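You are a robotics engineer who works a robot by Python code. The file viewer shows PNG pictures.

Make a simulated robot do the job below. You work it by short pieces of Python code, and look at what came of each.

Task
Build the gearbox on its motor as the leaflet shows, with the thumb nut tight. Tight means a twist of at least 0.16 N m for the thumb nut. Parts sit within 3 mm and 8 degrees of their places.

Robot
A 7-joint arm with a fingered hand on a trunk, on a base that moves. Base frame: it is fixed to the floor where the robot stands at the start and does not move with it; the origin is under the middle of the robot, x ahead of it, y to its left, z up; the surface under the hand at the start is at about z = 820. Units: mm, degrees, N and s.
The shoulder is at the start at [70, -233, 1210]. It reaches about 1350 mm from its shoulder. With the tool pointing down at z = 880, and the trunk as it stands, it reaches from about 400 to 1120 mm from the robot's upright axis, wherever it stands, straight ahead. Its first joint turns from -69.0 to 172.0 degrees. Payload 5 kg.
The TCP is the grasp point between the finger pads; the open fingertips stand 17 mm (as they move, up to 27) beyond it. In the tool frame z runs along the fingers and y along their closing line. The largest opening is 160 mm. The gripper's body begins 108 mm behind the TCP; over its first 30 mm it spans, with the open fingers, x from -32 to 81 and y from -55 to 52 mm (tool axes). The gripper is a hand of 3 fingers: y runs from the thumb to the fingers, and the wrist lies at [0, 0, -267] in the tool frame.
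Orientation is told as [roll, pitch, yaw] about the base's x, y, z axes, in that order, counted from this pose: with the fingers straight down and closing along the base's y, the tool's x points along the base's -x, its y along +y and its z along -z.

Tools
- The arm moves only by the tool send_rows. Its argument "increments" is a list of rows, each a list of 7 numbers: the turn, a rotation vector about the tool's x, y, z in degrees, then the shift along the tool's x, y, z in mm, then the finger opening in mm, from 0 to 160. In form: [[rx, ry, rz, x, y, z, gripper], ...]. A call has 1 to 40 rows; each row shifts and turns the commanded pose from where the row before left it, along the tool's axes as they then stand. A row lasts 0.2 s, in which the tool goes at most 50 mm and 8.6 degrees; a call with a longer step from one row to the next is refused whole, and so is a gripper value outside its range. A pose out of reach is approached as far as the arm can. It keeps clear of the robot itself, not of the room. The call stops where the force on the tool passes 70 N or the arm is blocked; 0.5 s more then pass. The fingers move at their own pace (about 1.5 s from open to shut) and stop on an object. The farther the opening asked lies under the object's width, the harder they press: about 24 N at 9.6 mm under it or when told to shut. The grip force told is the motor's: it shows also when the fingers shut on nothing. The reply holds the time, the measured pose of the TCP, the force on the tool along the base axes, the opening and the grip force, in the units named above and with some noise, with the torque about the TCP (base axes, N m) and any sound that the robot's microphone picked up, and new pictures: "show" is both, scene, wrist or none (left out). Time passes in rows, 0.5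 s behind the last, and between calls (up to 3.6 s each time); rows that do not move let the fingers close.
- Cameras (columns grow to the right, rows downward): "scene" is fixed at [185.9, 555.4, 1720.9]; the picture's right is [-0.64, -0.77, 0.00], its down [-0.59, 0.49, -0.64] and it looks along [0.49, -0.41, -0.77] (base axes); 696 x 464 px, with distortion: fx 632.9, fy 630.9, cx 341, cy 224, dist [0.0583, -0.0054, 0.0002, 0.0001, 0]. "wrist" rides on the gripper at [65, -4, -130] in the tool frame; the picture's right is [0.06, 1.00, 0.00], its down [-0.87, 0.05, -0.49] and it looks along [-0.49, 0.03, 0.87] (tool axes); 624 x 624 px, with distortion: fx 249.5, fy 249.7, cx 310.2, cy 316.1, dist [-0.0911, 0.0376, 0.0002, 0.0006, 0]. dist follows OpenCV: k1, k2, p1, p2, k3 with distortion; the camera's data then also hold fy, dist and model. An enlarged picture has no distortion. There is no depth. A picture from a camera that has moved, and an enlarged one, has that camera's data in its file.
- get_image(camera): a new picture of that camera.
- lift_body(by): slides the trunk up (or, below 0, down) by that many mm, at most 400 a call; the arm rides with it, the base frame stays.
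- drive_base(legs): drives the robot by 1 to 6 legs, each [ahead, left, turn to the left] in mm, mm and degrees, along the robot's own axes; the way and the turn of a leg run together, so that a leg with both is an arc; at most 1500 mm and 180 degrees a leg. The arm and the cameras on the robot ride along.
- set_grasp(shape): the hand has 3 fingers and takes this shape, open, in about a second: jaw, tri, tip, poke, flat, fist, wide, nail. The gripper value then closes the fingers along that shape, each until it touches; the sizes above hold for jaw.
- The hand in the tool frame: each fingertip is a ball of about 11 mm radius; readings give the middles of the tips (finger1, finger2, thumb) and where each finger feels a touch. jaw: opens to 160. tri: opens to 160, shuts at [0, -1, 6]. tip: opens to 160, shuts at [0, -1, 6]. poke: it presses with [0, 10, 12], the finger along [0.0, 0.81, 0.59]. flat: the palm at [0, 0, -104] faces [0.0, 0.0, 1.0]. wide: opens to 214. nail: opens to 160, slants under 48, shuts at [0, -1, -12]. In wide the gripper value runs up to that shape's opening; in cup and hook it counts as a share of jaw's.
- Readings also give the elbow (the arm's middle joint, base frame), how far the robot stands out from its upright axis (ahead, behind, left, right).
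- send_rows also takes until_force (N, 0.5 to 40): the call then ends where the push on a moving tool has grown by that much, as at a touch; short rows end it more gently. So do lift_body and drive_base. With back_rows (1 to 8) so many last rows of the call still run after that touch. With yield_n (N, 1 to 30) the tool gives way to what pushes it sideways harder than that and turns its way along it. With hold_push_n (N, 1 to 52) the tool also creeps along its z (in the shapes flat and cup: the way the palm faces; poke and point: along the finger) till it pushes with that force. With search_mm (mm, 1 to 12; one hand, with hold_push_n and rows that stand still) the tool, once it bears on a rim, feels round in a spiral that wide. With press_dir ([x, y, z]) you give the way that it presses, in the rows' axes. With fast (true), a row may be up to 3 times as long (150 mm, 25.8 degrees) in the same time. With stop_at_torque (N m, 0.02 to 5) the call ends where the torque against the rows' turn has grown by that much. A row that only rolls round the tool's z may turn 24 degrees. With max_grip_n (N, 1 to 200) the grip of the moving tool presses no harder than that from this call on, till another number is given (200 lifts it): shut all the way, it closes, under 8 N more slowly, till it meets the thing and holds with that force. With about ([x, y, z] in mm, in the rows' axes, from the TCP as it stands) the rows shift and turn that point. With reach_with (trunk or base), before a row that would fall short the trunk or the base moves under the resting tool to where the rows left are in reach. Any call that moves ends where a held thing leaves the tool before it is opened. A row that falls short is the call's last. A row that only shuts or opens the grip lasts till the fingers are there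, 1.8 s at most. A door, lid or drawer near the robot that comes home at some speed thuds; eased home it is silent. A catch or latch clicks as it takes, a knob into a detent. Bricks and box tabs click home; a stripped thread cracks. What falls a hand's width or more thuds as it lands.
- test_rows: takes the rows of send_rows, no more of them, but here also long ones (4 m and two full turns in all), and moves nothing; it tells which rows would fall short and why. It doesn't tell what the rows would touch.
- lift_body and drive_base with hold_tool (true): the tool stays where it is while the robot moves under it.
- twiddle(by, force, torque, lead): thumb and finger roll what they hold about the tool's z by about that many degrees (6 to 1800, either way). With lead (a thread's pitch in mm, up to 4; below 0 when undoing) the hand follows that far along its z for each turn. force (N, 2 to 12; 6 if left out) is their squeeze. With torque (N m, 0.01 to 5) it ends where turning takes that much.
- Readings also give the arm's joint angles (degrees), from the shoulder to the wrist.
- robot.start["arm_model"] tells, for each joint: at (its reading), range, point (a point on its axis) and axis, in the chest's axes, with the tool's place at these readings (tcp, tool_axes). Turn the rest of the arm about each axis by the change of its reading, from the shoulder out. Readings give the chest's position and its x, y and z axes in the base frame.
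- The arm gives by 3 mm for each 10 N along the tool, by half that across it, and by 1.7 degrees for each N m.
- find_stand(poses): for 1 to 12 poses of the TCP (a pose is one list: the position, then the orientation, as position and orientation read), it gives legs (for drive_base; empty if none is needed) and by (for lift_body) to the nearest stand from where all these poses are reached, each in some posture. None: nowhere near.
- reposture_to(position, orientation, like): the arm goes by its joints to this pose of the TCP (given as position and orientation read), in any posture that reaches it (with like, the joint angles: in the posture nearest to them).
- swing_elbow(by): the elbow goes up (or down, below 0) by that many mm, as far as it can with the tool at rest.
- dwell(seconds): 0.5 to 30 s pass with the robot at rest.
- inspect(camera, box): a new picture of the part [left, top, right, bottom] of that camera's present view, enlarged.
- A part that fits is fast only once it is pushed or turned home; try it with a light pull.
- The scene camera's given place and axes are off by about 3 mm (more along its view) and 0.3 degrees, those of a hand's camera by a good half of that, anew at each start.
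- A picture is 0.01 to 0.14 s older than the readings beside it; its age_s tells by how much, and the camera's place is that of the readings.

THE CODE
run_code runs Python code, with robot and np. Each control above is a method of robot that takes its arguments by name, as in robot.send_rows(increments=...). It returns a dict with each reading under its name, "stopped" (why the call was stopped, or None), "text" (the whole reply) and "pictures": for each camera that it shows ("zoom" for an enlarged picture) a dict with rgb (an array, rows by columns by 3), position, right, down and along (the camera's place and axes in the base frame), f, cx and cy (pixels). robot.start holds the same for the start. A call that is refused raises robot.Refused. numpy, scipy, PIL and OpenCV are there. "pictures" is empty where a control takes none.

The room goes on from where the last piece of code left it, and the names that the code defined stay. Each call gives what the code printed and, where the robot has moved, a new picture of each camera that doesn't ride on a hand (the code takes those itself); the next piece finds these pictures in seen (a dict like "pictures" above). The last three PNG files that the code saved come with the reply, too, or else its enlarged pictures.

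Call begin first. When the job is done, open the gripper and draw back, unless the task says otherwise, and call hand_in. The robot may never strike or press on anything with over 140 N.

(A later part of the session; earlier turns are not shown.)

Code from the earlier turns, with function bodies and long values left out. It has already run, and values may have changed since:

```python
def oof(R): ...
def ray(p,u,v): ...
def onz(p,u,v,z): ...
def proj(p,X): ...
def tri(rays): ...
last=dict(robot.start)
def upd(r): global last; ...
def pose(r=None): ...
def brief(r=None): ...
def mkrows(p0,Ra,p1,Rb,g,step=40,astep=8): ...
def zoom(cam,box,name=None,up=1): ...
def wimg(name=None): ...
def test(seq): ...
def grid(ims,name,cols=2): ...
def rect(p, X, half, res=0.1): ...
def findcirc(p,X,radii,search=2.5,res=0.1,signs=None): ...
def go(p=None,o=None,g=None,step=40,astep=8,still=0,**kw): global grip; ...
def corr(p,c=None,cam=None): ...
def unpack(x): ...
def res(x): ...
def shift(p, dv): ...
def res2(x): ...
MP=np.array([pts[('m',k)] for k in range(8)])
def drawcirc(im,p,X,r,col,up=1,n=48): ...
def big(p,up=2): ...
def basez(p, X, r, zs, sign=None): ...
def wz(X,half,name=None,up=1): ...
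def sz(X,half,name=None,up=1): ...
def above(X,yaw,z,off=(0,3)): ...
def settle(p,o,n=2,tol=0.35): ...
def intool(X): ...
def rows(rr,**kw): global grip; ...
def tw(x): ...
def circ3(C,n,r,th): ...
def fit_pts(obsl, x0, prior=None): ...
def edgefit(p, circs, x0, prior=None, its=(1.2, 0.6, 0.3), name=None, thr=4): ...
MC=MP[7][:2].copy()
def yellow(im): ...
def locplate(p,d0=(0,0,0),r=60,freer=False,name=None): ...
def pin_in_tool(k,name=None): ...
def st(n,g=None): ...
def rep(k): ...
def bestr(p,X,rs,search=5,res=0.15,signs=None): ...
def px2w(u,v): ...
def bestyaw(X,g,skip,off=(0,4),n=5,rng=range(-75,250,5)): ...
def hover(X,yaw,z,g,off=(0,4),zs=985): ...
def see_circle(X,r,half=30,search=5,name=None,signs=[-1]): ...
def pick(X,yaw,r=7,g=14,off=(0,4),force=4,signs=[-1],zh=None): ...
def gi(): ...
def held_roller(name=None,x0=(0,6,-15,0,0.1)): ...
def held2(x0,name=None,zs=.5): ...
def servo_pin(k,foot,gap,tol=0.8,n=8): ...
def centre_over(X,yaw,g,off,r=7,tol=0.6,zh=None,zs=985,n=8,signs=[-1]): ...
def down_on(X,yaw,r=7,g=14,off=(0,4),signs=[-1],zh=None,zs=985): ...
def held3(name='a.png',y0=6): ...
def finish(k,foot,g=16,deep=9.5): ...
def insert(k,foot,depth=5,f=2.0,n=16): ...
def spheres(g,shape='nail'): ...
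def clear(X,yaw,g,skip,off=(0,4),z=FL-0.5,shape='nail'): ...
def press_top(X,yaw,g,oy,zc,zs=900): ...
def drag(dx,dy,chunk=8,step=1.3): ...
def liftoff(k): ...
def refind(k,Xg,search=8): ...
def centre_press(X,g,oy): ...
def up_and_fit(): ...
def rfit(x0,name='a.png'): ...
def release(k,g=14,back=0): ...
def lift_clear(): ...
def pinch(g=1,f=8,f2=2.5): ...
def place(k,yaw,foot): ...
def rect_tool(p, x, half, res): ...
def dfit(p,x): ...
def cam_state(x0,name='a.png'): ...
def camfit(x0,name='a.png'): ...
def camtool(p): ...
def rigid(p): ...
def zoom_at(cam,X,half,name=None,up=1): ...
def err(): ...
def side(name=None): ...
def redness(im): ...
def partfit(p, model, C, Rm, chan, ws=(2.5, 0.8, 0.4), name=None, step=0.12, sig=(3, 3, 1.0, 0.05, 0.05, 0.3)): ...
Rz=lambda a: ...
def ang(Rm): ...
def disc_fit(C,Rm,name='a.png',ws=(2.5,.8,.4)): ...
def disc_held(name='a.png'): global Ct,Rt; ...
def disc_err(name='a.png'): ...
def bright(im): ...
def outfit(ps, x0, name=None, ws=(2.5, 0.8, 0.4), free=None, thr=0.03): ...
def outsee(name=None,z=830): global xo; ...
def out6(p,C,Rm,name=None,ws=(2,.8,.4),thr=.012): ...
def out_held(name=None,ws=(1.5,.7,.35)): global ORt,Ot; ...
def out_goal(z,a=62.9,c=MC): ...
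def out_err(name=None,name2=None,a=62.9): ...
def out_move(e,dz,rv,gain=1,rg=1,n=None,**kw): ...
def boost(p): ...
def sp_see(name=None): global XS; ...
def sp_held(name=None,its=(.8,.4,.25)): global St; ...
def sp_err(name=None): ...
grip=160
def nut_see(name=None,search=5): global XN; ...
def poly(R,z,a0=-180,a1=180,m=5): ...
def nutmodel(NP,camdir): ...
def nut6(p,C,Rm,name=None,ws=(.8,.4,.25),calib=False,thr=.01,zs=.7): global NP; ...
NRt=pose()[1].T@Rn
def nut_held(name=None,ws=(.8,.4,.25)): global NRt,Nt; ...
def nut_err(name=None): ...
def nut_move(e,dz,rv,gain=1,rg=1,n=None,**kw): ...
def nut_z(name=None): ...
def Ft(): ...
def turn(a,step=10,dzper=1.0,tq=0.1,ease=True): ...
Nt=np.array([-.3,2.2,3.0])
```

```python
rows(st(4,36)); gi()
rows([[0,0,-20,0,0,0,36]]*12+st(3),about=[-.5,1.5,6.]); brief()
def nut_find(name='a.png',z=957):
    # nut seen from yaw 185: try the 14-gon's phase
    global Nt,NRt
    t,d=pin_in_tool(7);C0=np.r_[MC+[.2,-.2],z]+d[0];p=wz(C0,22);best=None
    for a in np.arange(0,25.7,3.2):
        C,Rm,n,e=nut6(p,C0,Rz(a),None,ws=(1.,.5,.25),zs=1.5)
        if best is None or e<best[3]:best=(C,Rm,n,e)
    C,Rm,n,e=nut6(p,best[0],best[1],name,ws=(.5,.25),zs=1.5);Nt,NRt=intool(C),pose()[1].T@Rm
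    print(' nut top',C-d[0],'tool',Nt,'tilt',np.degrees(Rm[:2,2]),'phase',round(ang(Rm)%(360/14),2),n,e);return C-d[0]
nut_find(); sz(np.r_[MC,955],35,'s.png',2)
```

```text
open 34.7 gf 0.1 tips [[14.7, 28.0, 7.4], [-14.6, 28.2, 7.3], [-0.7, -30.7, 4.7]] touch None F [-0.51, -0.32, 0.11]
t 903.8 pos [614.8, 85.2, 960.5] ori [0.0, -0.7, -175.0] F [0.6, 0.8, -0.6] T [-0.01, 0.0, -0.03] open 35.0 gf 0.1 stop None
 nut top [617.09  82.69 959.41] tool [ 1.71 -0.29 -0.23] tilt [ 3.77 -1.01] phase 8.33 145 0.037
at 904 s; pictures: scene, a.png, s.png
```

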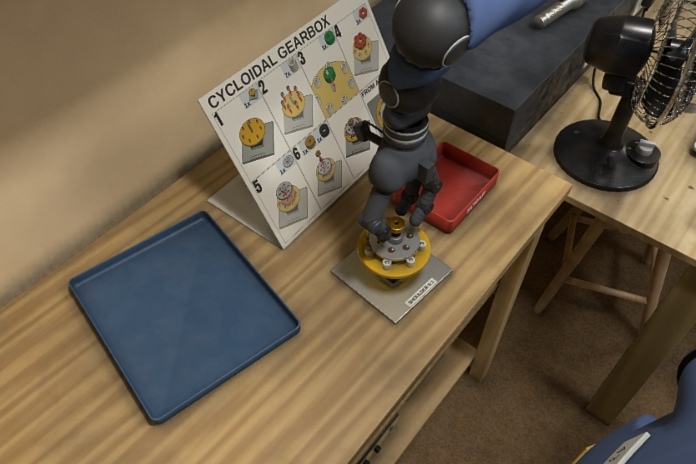

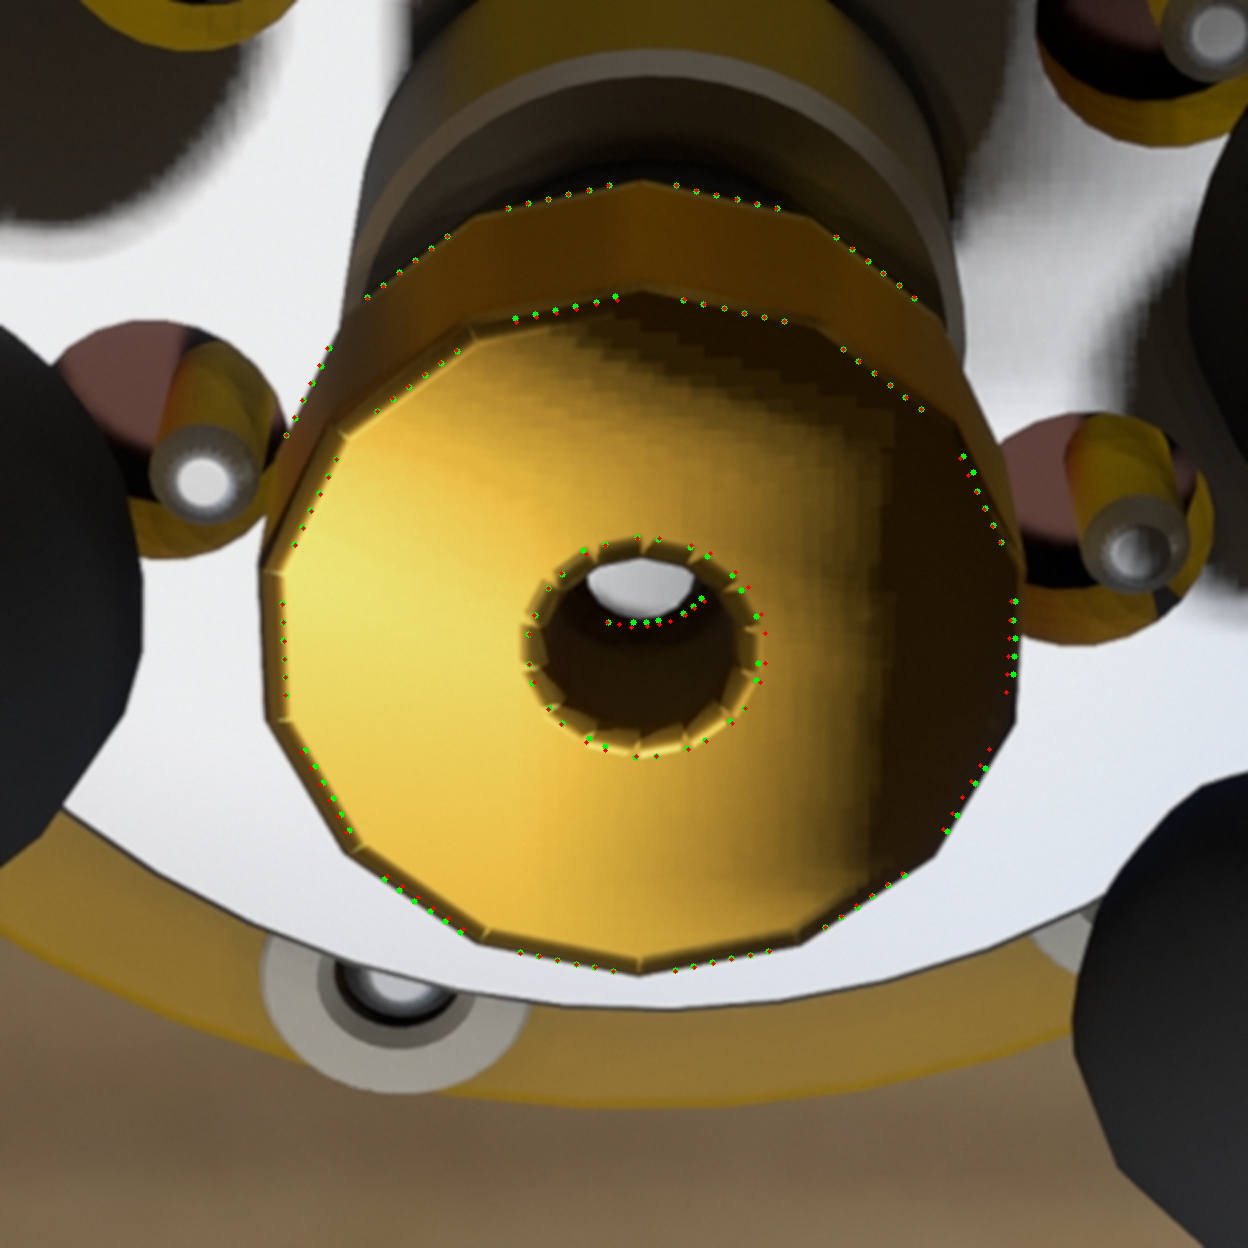

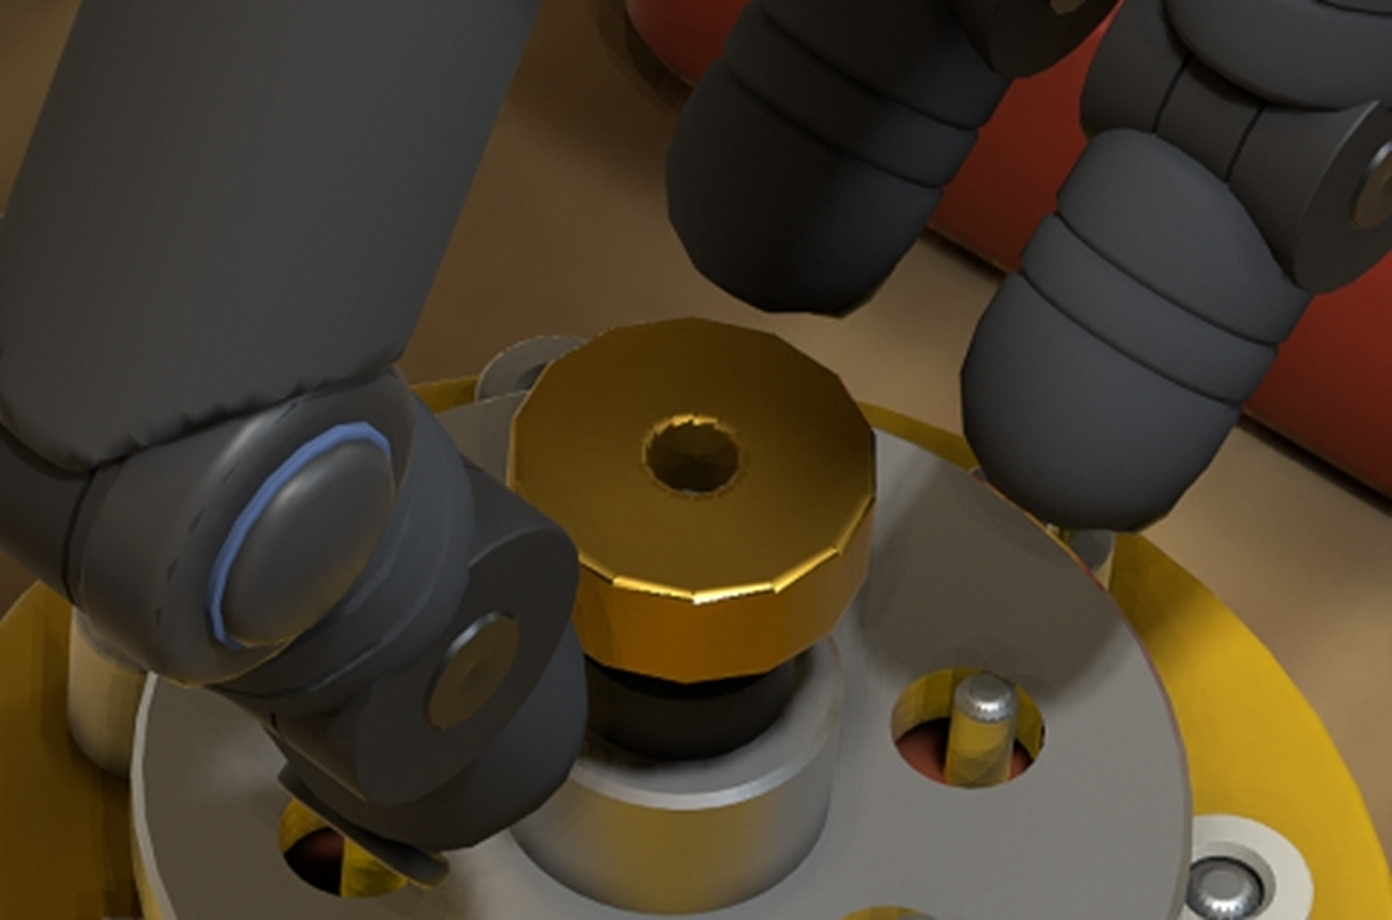

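```python
def centre_nut(ztop,g=36):
    for it in range(4):
        t,d=pin_in_tool(7);X=intool(np.r_[MC,ztop]+d[0])+[.25,0,0];e=X-[-.5,2.3,0.8];print('  nut in tool',X)
        if np.abs(e[:2]).max()<.6 and abs(e[2])<1: break
        gn=.6 if it else .8
        rows([[0,0,0,e[0]*gn/2,e[1]*gn/2,e[2]*gn/2,g]]*2+st(3))
def gauge(name='s.png'):
    p=sz(np.r_[MC,955],35,name,2);return p
P,R=pose(); rv=R.T@np.degrees(np.cross(-R[:,2],[0,0,1.]));print(rv)
rows([[rv[0],rv[1],0,0,0,0,36]]+st(2),about=[0,2.,6.])
centre_nut(956.7); brief()
Nt=np.array([-.3,2.2,1.0])
rows(st(6,8),max_grip_n=8); gi(); print(Ft())
for k in range(6):
    r=turn(40,tq=0.08)
    if r['stopped']: break
gi(); gauge()
```

```text
[-0.   0.7  0. ]
  nut in tool [ 0.14 -0.81  3.29]
  nut in tool [-0.79  1.54  1.43]
  nut in tool [-0.58  2.01  1.  ]
t 906.7 pos [615.5, 86.8, 957.9] ori [-0.1, -0.2, -175.2] F [-0.4, -0.8, -0.5] T [0.01, 0.02, 0.0] open 35.0 gf 0.1 stop None
 open 17.9 gf 8.2 tips [[14.9, 19.3, 5.4], [-15.1, 20.5, 7.4], [-0.4, -21.5, 4.4]] touch [[8.7, 11.9, 6.7], [-9.5, 13.0, 7.2], [-1.3, -11.1, 4.4]] F [0.1, 0.14, 0.02]
[ 0.11 -0.13 -0.02]
t 910.6 pos [617.6, 86.4, 958.3] ori [0.0, 0.1, 145.0] F [0.7, -1.8, -0.2] T [-0.03, 0.01, 0.05] open 18.0 gf 7.8 stop None
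   Ftool [ 2.45  0.75 -0.1 ]
t 912.3 pos [618.9, 84.6, 956.7] ori [0.2, 0.0, 104.8] F [1.8, -3.1, 0.1] T [0.0, 0.01, 0.04] open 18.5 gf 8.1 stop None
   Ftool [ 3.27 -1.54 -0.1 ]
t 914.0 pos [617.5, 82.8, 956.8] ori [-0.1, 0.1, 64.9] F [-0.1, -3.2, -1.5] T [-0.01, 0.03, 0.05] open 18.6 gf 7.8 stop None
   Ftool [ 2.29 -0.76 -0.09]
t 915.7 pos [616.4, 82.7, 957.1] ori [0.2, 0.0, 25.2] F [-2.4, -0.8, 0.4] T [0.03, 0.04, 0.02] open 18.6 gf 7.7 stop None
   Ftool [ 1.99  0.53 -0.28]
t 917.8 pos [614.4, 81.9, 956.8] ori [0.3, 0.2, -14.9] F [0.1, -1.4, 0.2] T [0.01, 0.01, -0.01] open 18.6 gf 8.2 stop None
   Ftool [-0.09 -0.4   0.15]
t 919.5 pos [612.8, 82.1, 956.8] ori [-0.1, 0.3, -55.1] F [-1.9, -3.1, -0.2] T [-0.07, 0.04, 0.0] open 18.1 gf 8.4 stop None
   Ftool [-1.71 -2.46  0.05]
 open 18.1 gf 8.4 tips [[14.6, 17.6, 6.2], [-14.9, 18.8, 6.8], [0.0, -20.8, 5.1]] touch [[8.6, 12.9, 6.3], [-10.2, 12.2, 5.7], [-1.9, -12.3, 4.5]] F [-1.04, -2.81, -0.05]
at 920 s; pictures: scene, s.png
```

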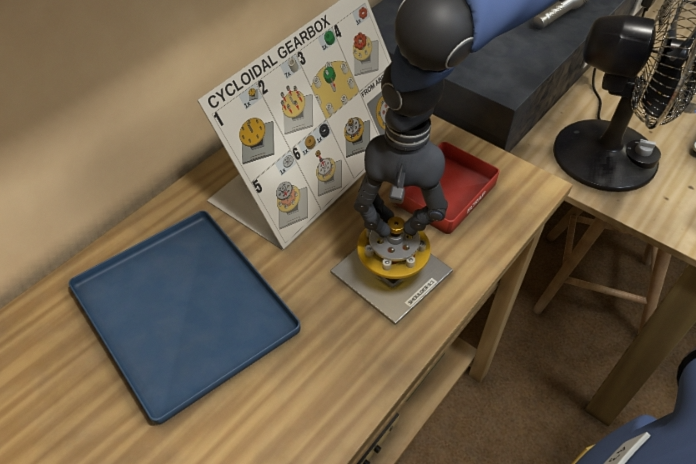

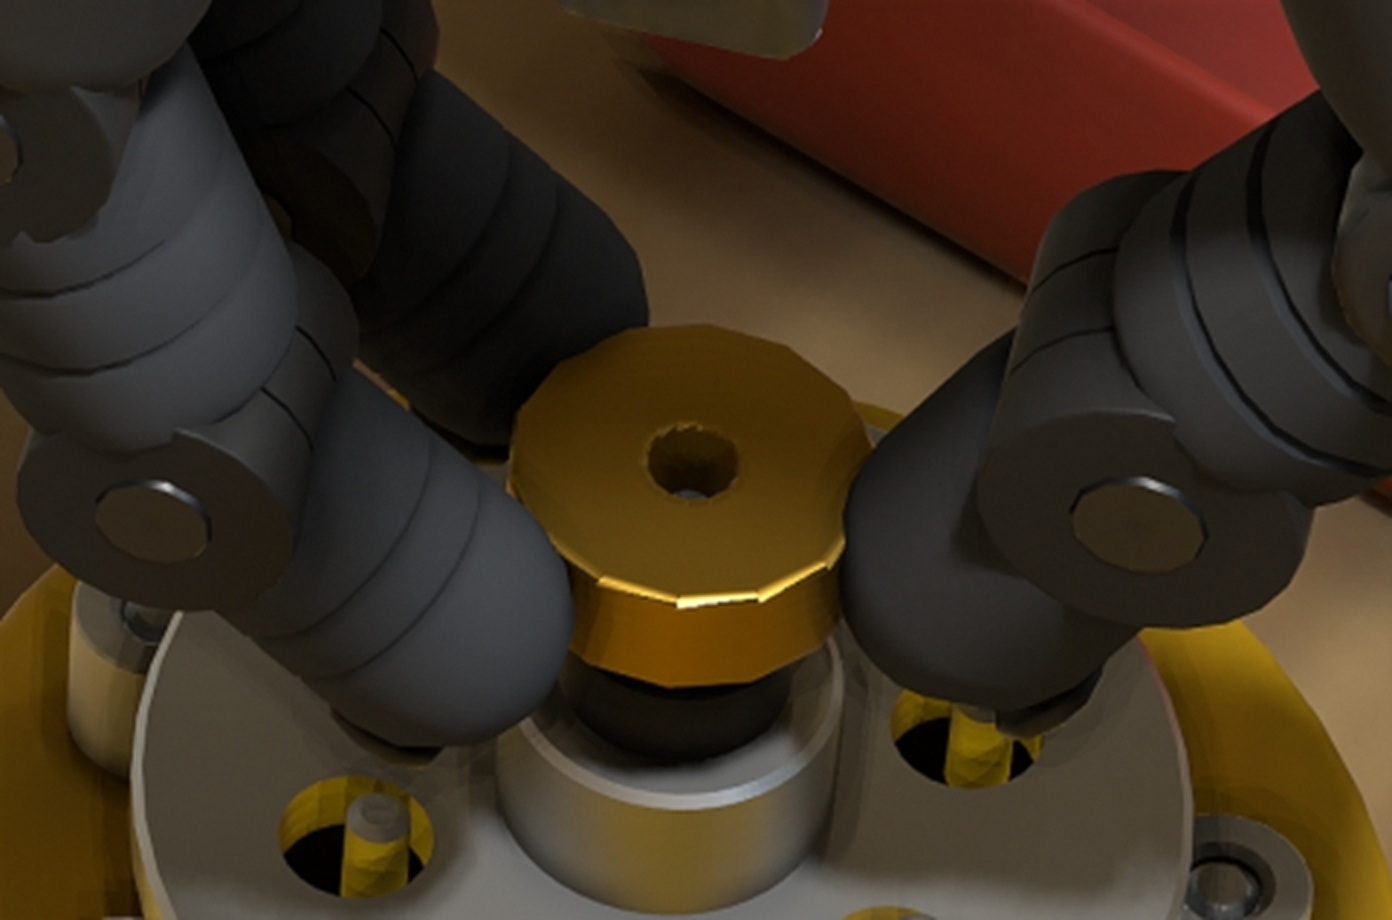

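```python
def back(g=36):
    rows(st(4,g));y=oof(pose()[1])[2];y+=360*(y<-100);a=185-y;n=int(np.ceil(abs(a)/20))
    if n: rows([[0,0,-a/n,0,0,0,g]]*n+st(3),about=[-.3,2.3,6.])
zt=956.0;total=480
def cycle():
    global zt,total,Nt
    back();centre_nut(zt);Nt=np.array([0.2,2.0,1.0])
    rows(st(6,8),max_grip_n=8); gi()
    for k in range(6):
        y0=oof(pose()[1])[2];r=turn(40,tq=0.09);da_=(y0-oof(pose()[1])[2]+180)%360-180;total+=da_;zt-=da_/360
        if r['stopped']: return True
    return False
for c_ in range(2):
    done=cycle();print('total',total)
    if done: break
gi(); gauge()
```

```text
nut in tool [-0.46  1.57  2.93]
  nut in tool [0.16 2.46 0.71]
  nut in tool [0.12 2.45 0.75]
  nut in tool [-0.31  2.2   1.34]
 open 18.0 gf 7.7 tips [[15.2, 18.9, 6.3], [-15.4, 20.0, 6.0], [0.5, -21.1, 4.5]] touch [[10.4, 11.7, 6.7], [-9.4, 12.9, 6.2], [0.9, -11.5, 4.7]] F [-0.14, 0.04, 0.05]
t 931.2 pos [617.2, 86.5, 956.8] ori [0.0, 0.1, 144.8] F [1.5, -1.9, 0.5] T [-0.01, -0.03, 0.07] open 17.5 gf 7.6 stop None
   Ftool [ 1.81  0.79 -0.12]
t 932.9 pos [618.7, 85.5, 956.2] ori [0.1, 0.0, 104.6] F [1.6, -3.1, 1.8] T [-0.04, 0.01, 0.03] open 17.5 gf 8.4 stop None
   Ftool [ 3.17 -0.92 -1.72]
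t 934.6 pos [618.1, 83.2, 955.3] ori [0.2, 0.1, 64.6] F [0.5, -6.6, 1.9] T [-0.04, 0.0, 0.04] open 17.7 gf 8.1 stop None
   Ftool [ 5.42 -2.49 -1.66]
t 936.3 pos [617.5, 83.3, 956.2] ori [0.2, 0.2, 24.8] F [-2.7, -3.3, 0.6] T [-0.07, 0.06, 0.05] open 17.7 gf 8.0 stop None
   Ftool [ 4.2  -2.52 -0.72]
t 938.0 pos [615.4, 80.5, 955.9] ori [0.1, 0.2, -15.2] F [-3.3, -0.2, 0.7] T [0.0, 0.01, 0.04] open 17.8 gf 7.9 stop None
   Ftool [ 3.13 -0.93 -1.27]
t 939.7 pos [613.5, 82.9, 956.1] ori [0.1, 0.4, -55.4] F [-3.3, 2.1, 0.7] T [0.0, 0.02, 0.04] open 17.8 gf 8.0 stop None
   Ftool [ 2.38 -1.7  -0.66]
total 720.0
  nut in tool [-1.34  0.99  1.44]
  nut in tool [-0.87  1.74  0.82]
 open 19.3 gf 7.9 tips [[15.2, 19.3, 6.0], [-14.7, 20.5, 6.2], [0.0, -21.0, 5.2]] touch [[8.8, 12.2, 6.4], [-9.6, 14.2, 6.7], [0.0, -11.8, 4.9]] F [-0.26, 0.69, 0.2]
t 949.6 pos [618.4, 86.6, 954.4] ori [0.0, 0.0, 145.1] F [1.3, -2.1, 0.3] T [-0.01, -0.04, 0.07] open 18.4 gf 7.9 stop None
   Ftool [ 1.83  0.05 -0.51]
t 951.4 pos [619.2, 85.1, 955.3] ori [0.1, 0.0, 105.1] F [-0.1, -2.6, 0.1] T [-0.05, 0.02, 0.05] open 17.4 gf 8.4 stop None
   Ftool [2.18 0.25 0.06]
t 953.1 pos [618.5, 82.9, 955.3] ori [0.2, -0.2, 65.0] F [-1.0, -2.6, -0.6] T [-0.03, 0.0, 0.06] open 18.2 gf 7.5 stop None
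   Ftool [ 2.53 -0.09  0.1 ]
t 954.8 pos [616.7, 81.0, 955.6] ori [0.2, -0.1, 24.8] F [-4.4, -3.3, 0.1] T [-0.01, 0.02, 0.06] open 18.8 gf 7.7 stop None
   Ftool [ 5.7  -1.92  0.02]
t 956.5 pos [616.2, 81.3, 954.2] ori [0.3, 0.2, -15.0] F [-2.8, 0.1, -0.1] T [0.03, 0.02, 0.05] open 18.9 gf 8.3 stop None
   Ftool [ 3.28 -0.83  0.11]
t 958.2 pos [613.4, 82.9, 955.4] ori [0.1, 0.4, -54.9] F [-2.9, 1.2, -0.2] T [0.05, 0.05, 0.03] open 17.5 gf 7.9 stop None
   Ftool [ 2.54 -1.68 -0.02]
total 959.7999999999998
 open 17.5 gf 7.9 tips [[15.2, 19.3, 6.0], [-15.5, 19.3, 6.4], [-0.8, -21.0, 5.3]] touch [[9.7, 13.1, 6.4], [-9.0, 11.1, 5.9], [0.2, -10.7, 5.3]] F [-2.83, 1.11, 0.03]
at 958 s; pictures: scene, s.png
```

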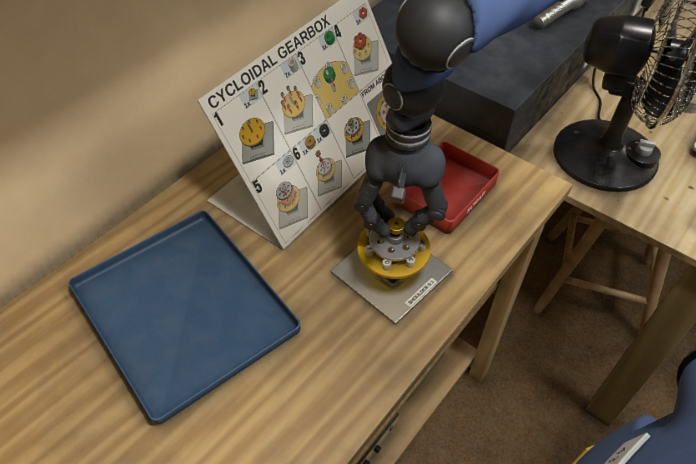

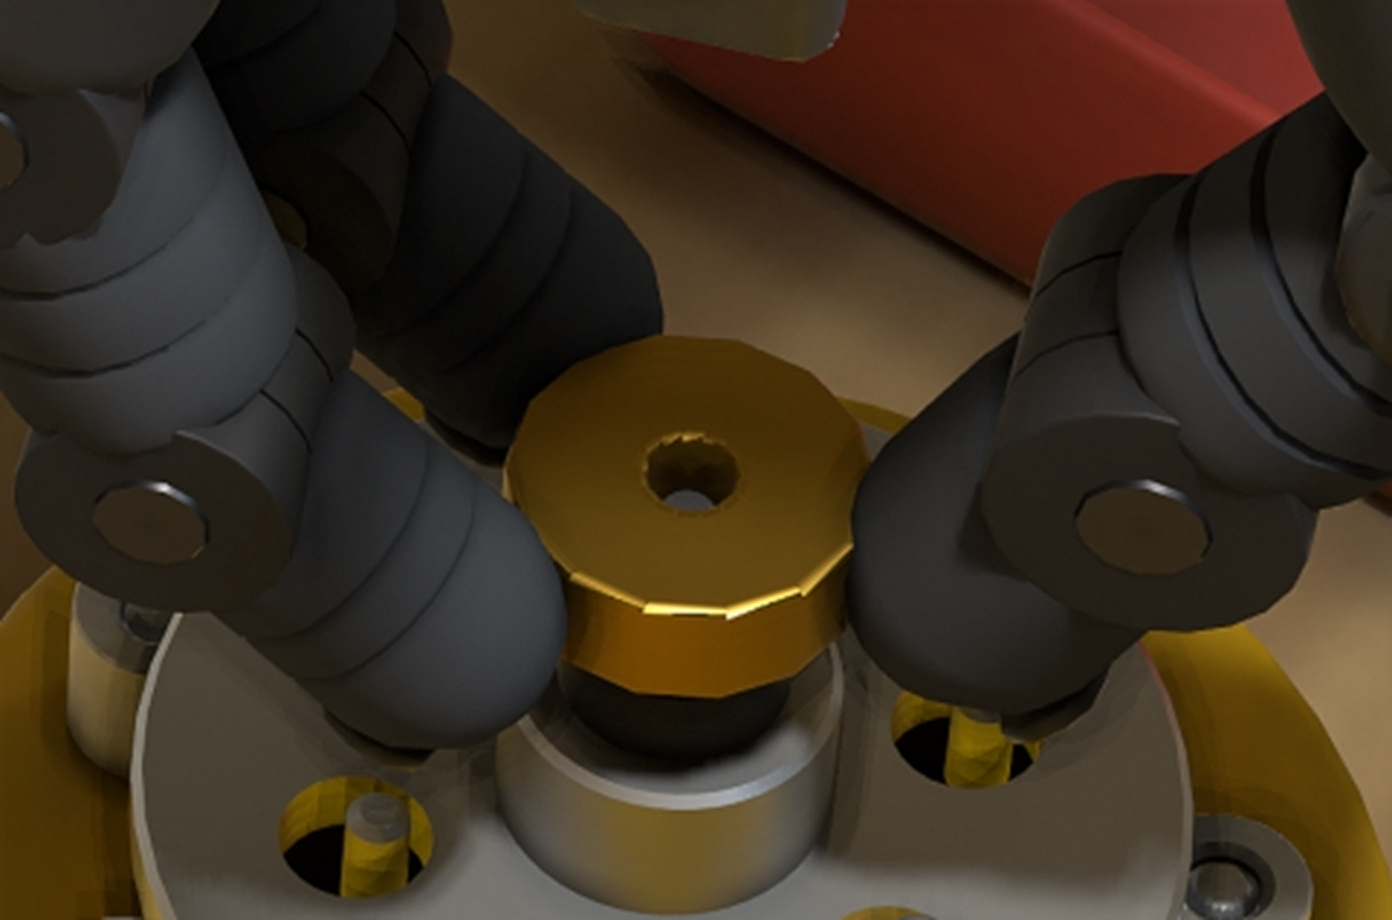

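```python
def cycle():
    global zt,total,Nt
    back();centre_nut(zt);Nt=np.array([-0.3,2.9,1.0])
    rows(st(6,8),max_grip_n=8); gi()
    for k in range(6):
        y0=oof(pose()[1])[2];r=turn(40,tq=0.09);da_=(y0-oof(pose()[1])[2]+180)%360-180;total+=da_;zt-=da_/360
        if r['stopped'] or last['torque'][2]>0.11: return True
    return False
for c_ in range(2):
    done=cycle();print('total',total)
    if done: break
gi(); gauge()
```

```text
nut in tool [-0.59  1.26  0.98]
  nut in tool [-0.58  1.25  1.05]
  nut in tool [-0.95  2.34  0.66]
 open 18.9 gf 5.4 tips [[14.5, 19.3, 6.3], [-15.3, 20.9, 5.8], [-0.6, -21.4, 5.4]] touch [[7.7, 14.0, 6.1], [-8.5, 14.5, 6.8], [0.2, -11.0, 5.4]] F [0.27, -0.32, 0.18]
t 968.8 pos [617.8, 86.3, 954.1] ori [0.0, -0.2, 144.8] F [-0.5, -0.6, -0.4] T [0.0, 0.0, 0.03] open 18.9 gf 5.7 stop None
   Ftool [ 0.08  0.39 -0.13]
t 970.5 pos [619.8, 83.7, 954.9] ori [0.2, -0.1, 104.9] F [-1.0, -1.5, 0.8] T [-0.02, 0.0, 0.02] open 19.2 gf 6.0 stop None
   Ftool [ 0.75  1.53 -0.15]
t 972.2 pos [617.9, 81.7, 954.5] ori [0.2, 0.1, 64.8] F [-3.7, -2.5, -1.1] T [-0.01, 0.05, 0.04] open 18.3 gf 8.6 stop None
   Ftool [ 3.1   1.11 -0.16]
t 973.9 pos [615.6, 81.3, 954.5] ori [0.1, 0.0, 24.7] F [-3.1, -1.3, -0.1] T [0.01, 0.02, 0.05] open 17.9 gf 7.7 stop None
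   Ftool [3.29 0.25 0.09]
t 975.6 pos [613.8, 81.6, 955.6] ori [0.1, -0.3, -15.2] F [0.1, 0.3, -0.7] T [0.01, 0.05, 0.01] open 18.3 gf 5.7 stop None
   Ftool [0.67 0.   0.05]
t 977.3 pos [612.8, 82.0, 955.0] ori [-0.1, 0.2, -54.9] F [-1.6, 1.5, -0.4] T [-0.02, 0.01, 0.05] open 18.9 gf 5.3 stop None
   Ftool [ 1.29 -0.93 -0.08]
total 1199.3999999999999
  nut in tool [0.36 1.1  1.17]
  nut in tool [0.42 1.17 1.11]
  nut in tool [-0.07  2.38  0.78]
 open 19.4 gf 8.0 tips [[15.0, 18.1, 6.1], [-14.9, 20.9, 5.7], [0.2, -19.8, 3.9]] touch [[9.6, 13.4, 5.3], [-10.3, 13.0, 6.4], [-1.0, -10.8, 3.7]] F [-1.32, -0.68, -0.03]
t 988.1 pos [617.6, 86.1, 954.0] ori [0.0, 0.0, 145.2] F [-0.3, -1.8, 1.0] T [-0.05, 0.0, 0.01] open 19.5 gf 8.0 stop None
   Ftool [0.57 1.45 0.1 ]
t 989.8 pos [618.7, 84.9, 954.1] ori [0.1, 0.0, 105.0] F [-1.0, -0.1, -0.4] T [-0.01, 0.03, 0.03] open 19.8 gf 8.2 stop None
   Ftool [ 0.54  1.47 -0.15]
t 991.5 pos [619.5, 81.9, 954.2] ori [0.2, 0.0, 65.2] F [0.7, -1.6, 0.0] T [0.03, -0.01, 0.02] open 19.8 gf 8.0 stop None
   Ftool [ 0.91 -0.93  0.03]
t 993.2 pos [615.9, 81.4, 954.5] ori [0.0, 0.0, 24.9] F [1.8, -2.2, 0.2] T [-0.02, -0.01, 0.03] open 19.6 gf 8.4 stop None
   Ftool [-0.69 -1.89 -0.1 ]
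t 994.9 pos [613.7, 81.8, 954.9] ori [0.1, 0.2, -14.9] F [-0.3, -0.4, 0.2] T [0.01, 0.04, 0.01] open 19.6 gf 8.1 stop None
   Ftool [-1.08 -0.12 -0.18]
t 997.4 pos [611.1, 82.5, 955.9] ori [0.1, 0.0, -55.0] F [1.8, 1.6, -0.3] T [0.0, 0.0, 0.06] open 17.9 gf 8.1 stop None
   Ftool [ 0.27  2.79 -0.17]
total 1439.4999999999995
 open 17.9 gf 8.1 tips [[15.1, 18.5, 6.1], [-14.9, 20.9, 5.7], [0.0, -19.4, 4.9]] touch [[8.0, 13.4, 6.0], [-8.7, 13.7, 5.6], [0.3, -10.4, 4.6]] F [2.13, 1.82, 0.17]
at 997 s; pictures: scene, s.png
```

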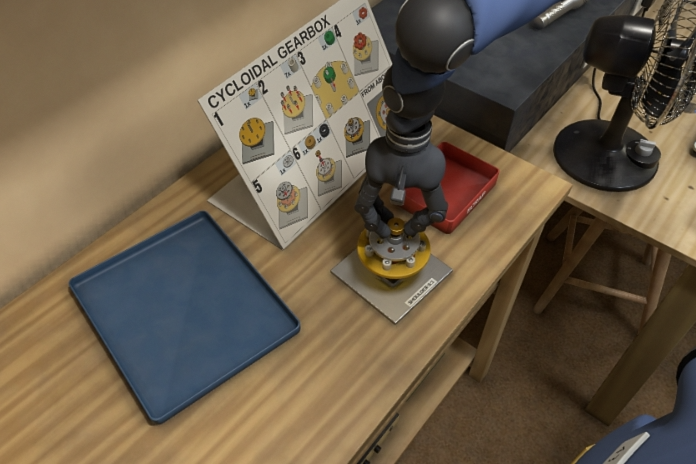

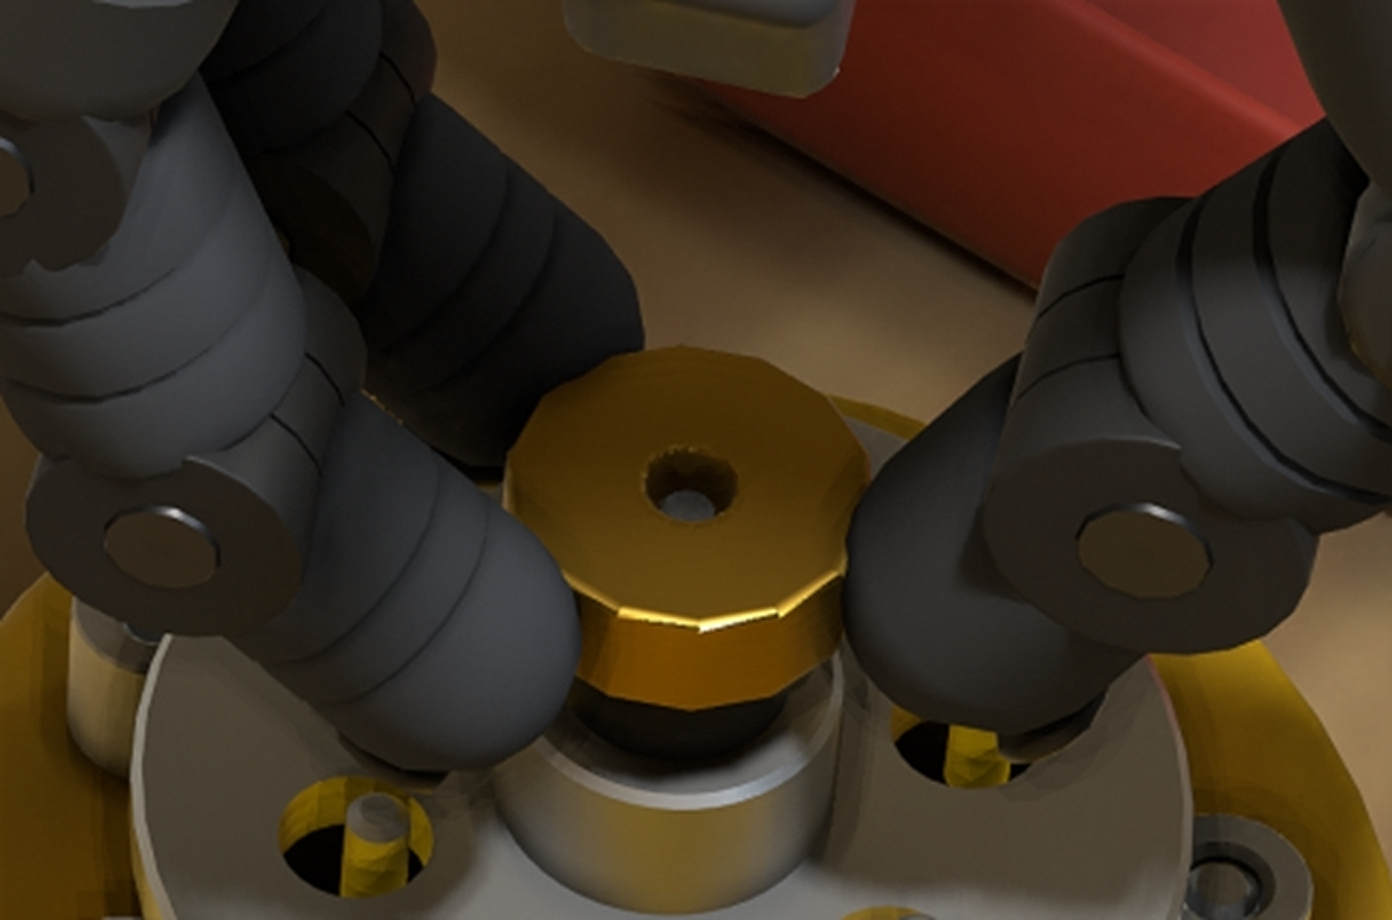

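```python
def meanT(n=6):
    T=[];F=[]
    for i in range(n):
        rows(st(1));T.append(last['torque']);F.append(last['contact_force'])
    T=np.mean(T,0);F=np.mean(F,0);P,R=pose();c=R@np.array([-.3,2.6,6.])/1000
    Tz=(T-np.cross(c,F))[2];print('   mean T',T.round(3),'F',F.round(1),'about the shaft',round(Tz,3));return Tz
back();centre_nut(zt);Nt=np.array([-0.3,2.8,1.0]); T0=meanT(8)
rows(st(8,6),max_grip_n=16); gi(); meanT()
for k in range(10):
    y0=oof(pose()[1])[2];r=turn(20,step=2.5,tq=0.09);da_=(y0-oof(pose()[1])[2]+180)%360-180;total+=da_;zt-=da_/360
    if r['stopped'] or last['torque'][2]>0.11: break
meanT(); gi(); print(total); gauge()
```

```text
nut in tool [0.8  1.47 1.53]
  nut in tool [-0.27  1.93  1.13]
   mean T [-0.   -0.    0.02] F [ 0.2 -0.2 -0.1] about the shaft 0.022
 open 18.4 gf 15.8 tips [[14.9, 17.9, 5.6], [-14.4, 18.9, 5.5], [-0.4, -20.0, 4.0]] touch [[8.9, 12.0, 5.6], [-10.1, 13.3, 6.3], [-1.2, -11.1, 4.3]] F [0.1, 0.92, 0.01]
   mean T [-0.03  0.   -0.  ] F [0.  0.8 0.2] about the shaft -0.003
t 1011.3 pos [617.4, 86.5, 953.5] ori [-0.1, -0.2, 178.2] F [-1.2, 0.2, 1.0] T [-0.02, 0.02, 0.08] open 17.8 gf 16.6 stop stopped in row 4: the torque grew by the amount asked; the commanded pose is now the measured one
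   Ftool [-1.21 -0.16 -1.  ]
   mean T [-0.02  0.03  0.09] F [-1.2  0.8  0.3] about the shaft 0.09
 open 17.8 gf 15.9 tips [[14.9, 17.9, 5.6], [-14.9, 19.8, 6.5], [-0.4, -20.0, 4.0]] touch [[9.8, 12.7, 5.8], [-9.6, 13.6, 5.6], [0.3, -11.4, 4.6]] F [-1.62, 1.19, 0.41]
1445.9999999999995
at 1013 s; pictures: scene, s.png
```

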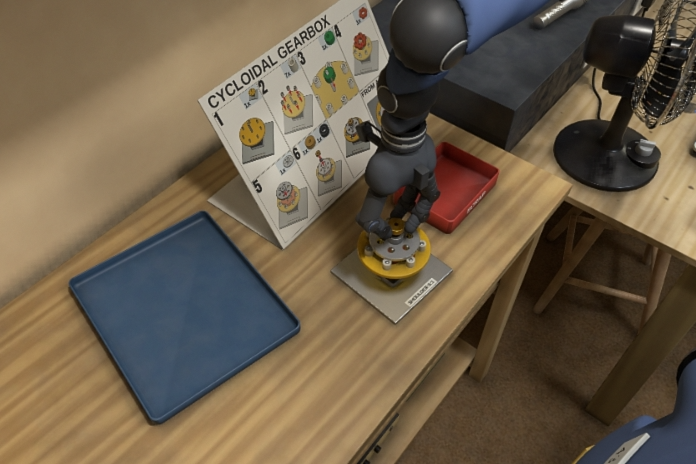

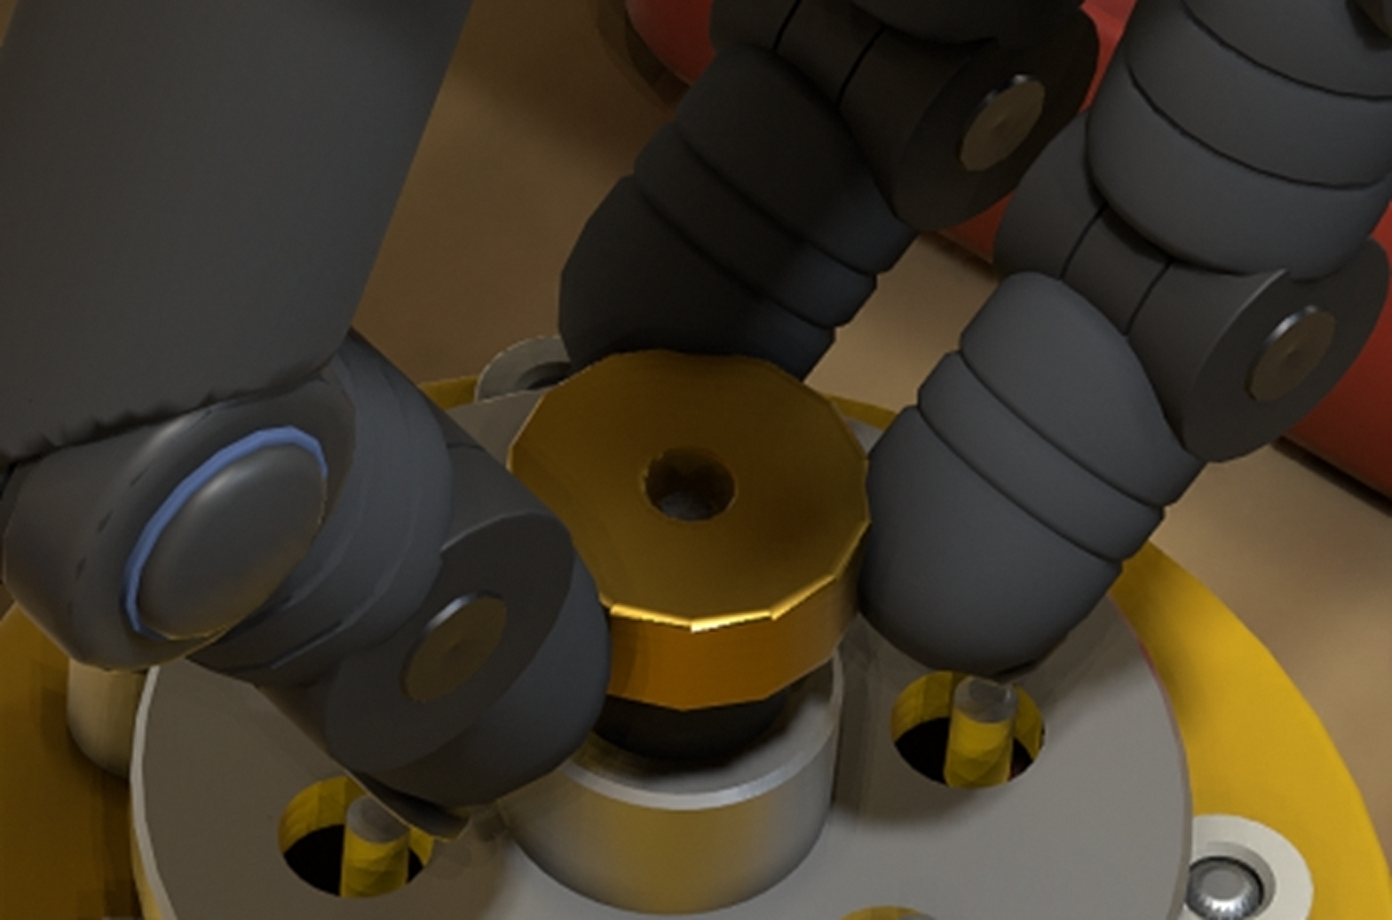

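```python
def phase(name=None):
    t,d=pin_in_tool(7);C0=np.r_[MC,953.3]+d[0];p=wz(C0,22);best=None
    for a in np.arange(0,25.7,4.3):
        C,Rm,n,e=nut6(p,C0,Rz(a),None,ws=(1.,.5,.25),zs=.3)
        if best is None or e<best[3]:best=(C,Rm,n,e)
    if name: nut6(p,best[0],best[1],name,ws=(.25,),zs=.3)
    return round(ang(best[1])%(360/14),1),best[3]
rows(st(4,4),max_grip_n=22); gi(); print(meanT(),phase())
for k in range(14):
    r=rows([[0,0,1,0,0,0,4]]*3+st(2),about=[-.3,2.6,6.],stop_at_torque=0.12)
    Tz=meanT(6);print(k,'yaw',last['orientation'][2],'Tz',round(Tz,3),'phase',phase(),r['stopped'])
    if Tz>0.225: break
gi(); phase('a.png'); gauge()
```

```text
open 17.5 gf 22.2 tips [[14.6, 16.0, 5.8], [-14.6, 19.1, 5.8], [0.1, -19.4, 3.7]] touch [[8.7, 12.1, 6.5], [-10.0, 14.0, 6.3], [0.8, -11.2, 4.5]] F [-1.84, 1.11, 0.13]
   mean T [-0.01  0.01  0.09] F [-2.1  1.1 -0.2] about the shaft 0.099
0.09917642700104197 (np.float64(8.4), 0.026)
   mean T [ 0.02 -0.01  0.13] F [-0.4  3.4 -0. ] about the shaft 0.136
0 yaw 175.5 Tz 0.136 phase (np.float64(7.3), 0.03) None
   mean T [-0.01  0.01  0.15] F [-2.3  1.2  0.1] about the shaft 0.16
1 yaw 172.4 Tz 0.16 phase (np.float64(5.0), 0.026) None
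   mean T [-0.01  0.01  0.19] F [-2.   0.7  0. ] about the shaft 0.196
2 yaw 169.5 Tz 0.196 phase (np.float64(3.1), 0.022) None
   mean T [-0.02 -0.01  0.2 ] F [-2.   1.   0.1] about the shaft 0.204
3 yaw 166.5 Tz 0.204 phase (np.float64(1.8), 0.022) None
   mean T [-0.01 -0.    0.2 ] F [-2.1  1.   0.1] about the shaft 0.211
4 yaw 163.7 Tz 0.211 phase (np.float64(25.5), 0.026) None
   mean T [-0.02 -0.    0.24] F [-2.6  0.7 -0.1] about the shaft 0.249
5 yaw 160.7 Tz 0.249 phase (np.float64(23.7), 0.019) None
 open 17.1 gf 22.4 tips [[14.6, 16.0, 5.8], [-14.6, 19.1, 5.8], [0.0, -18.6, 3.9]] touch [[9.1, 12.7, 6.6], [-10.0, 14.3, 5.6], [1.6, -10.9, 3.7]] F [-2.17, 0.43, 0.33]
at 1034 s; pictures: scene, a.png, s.png
```

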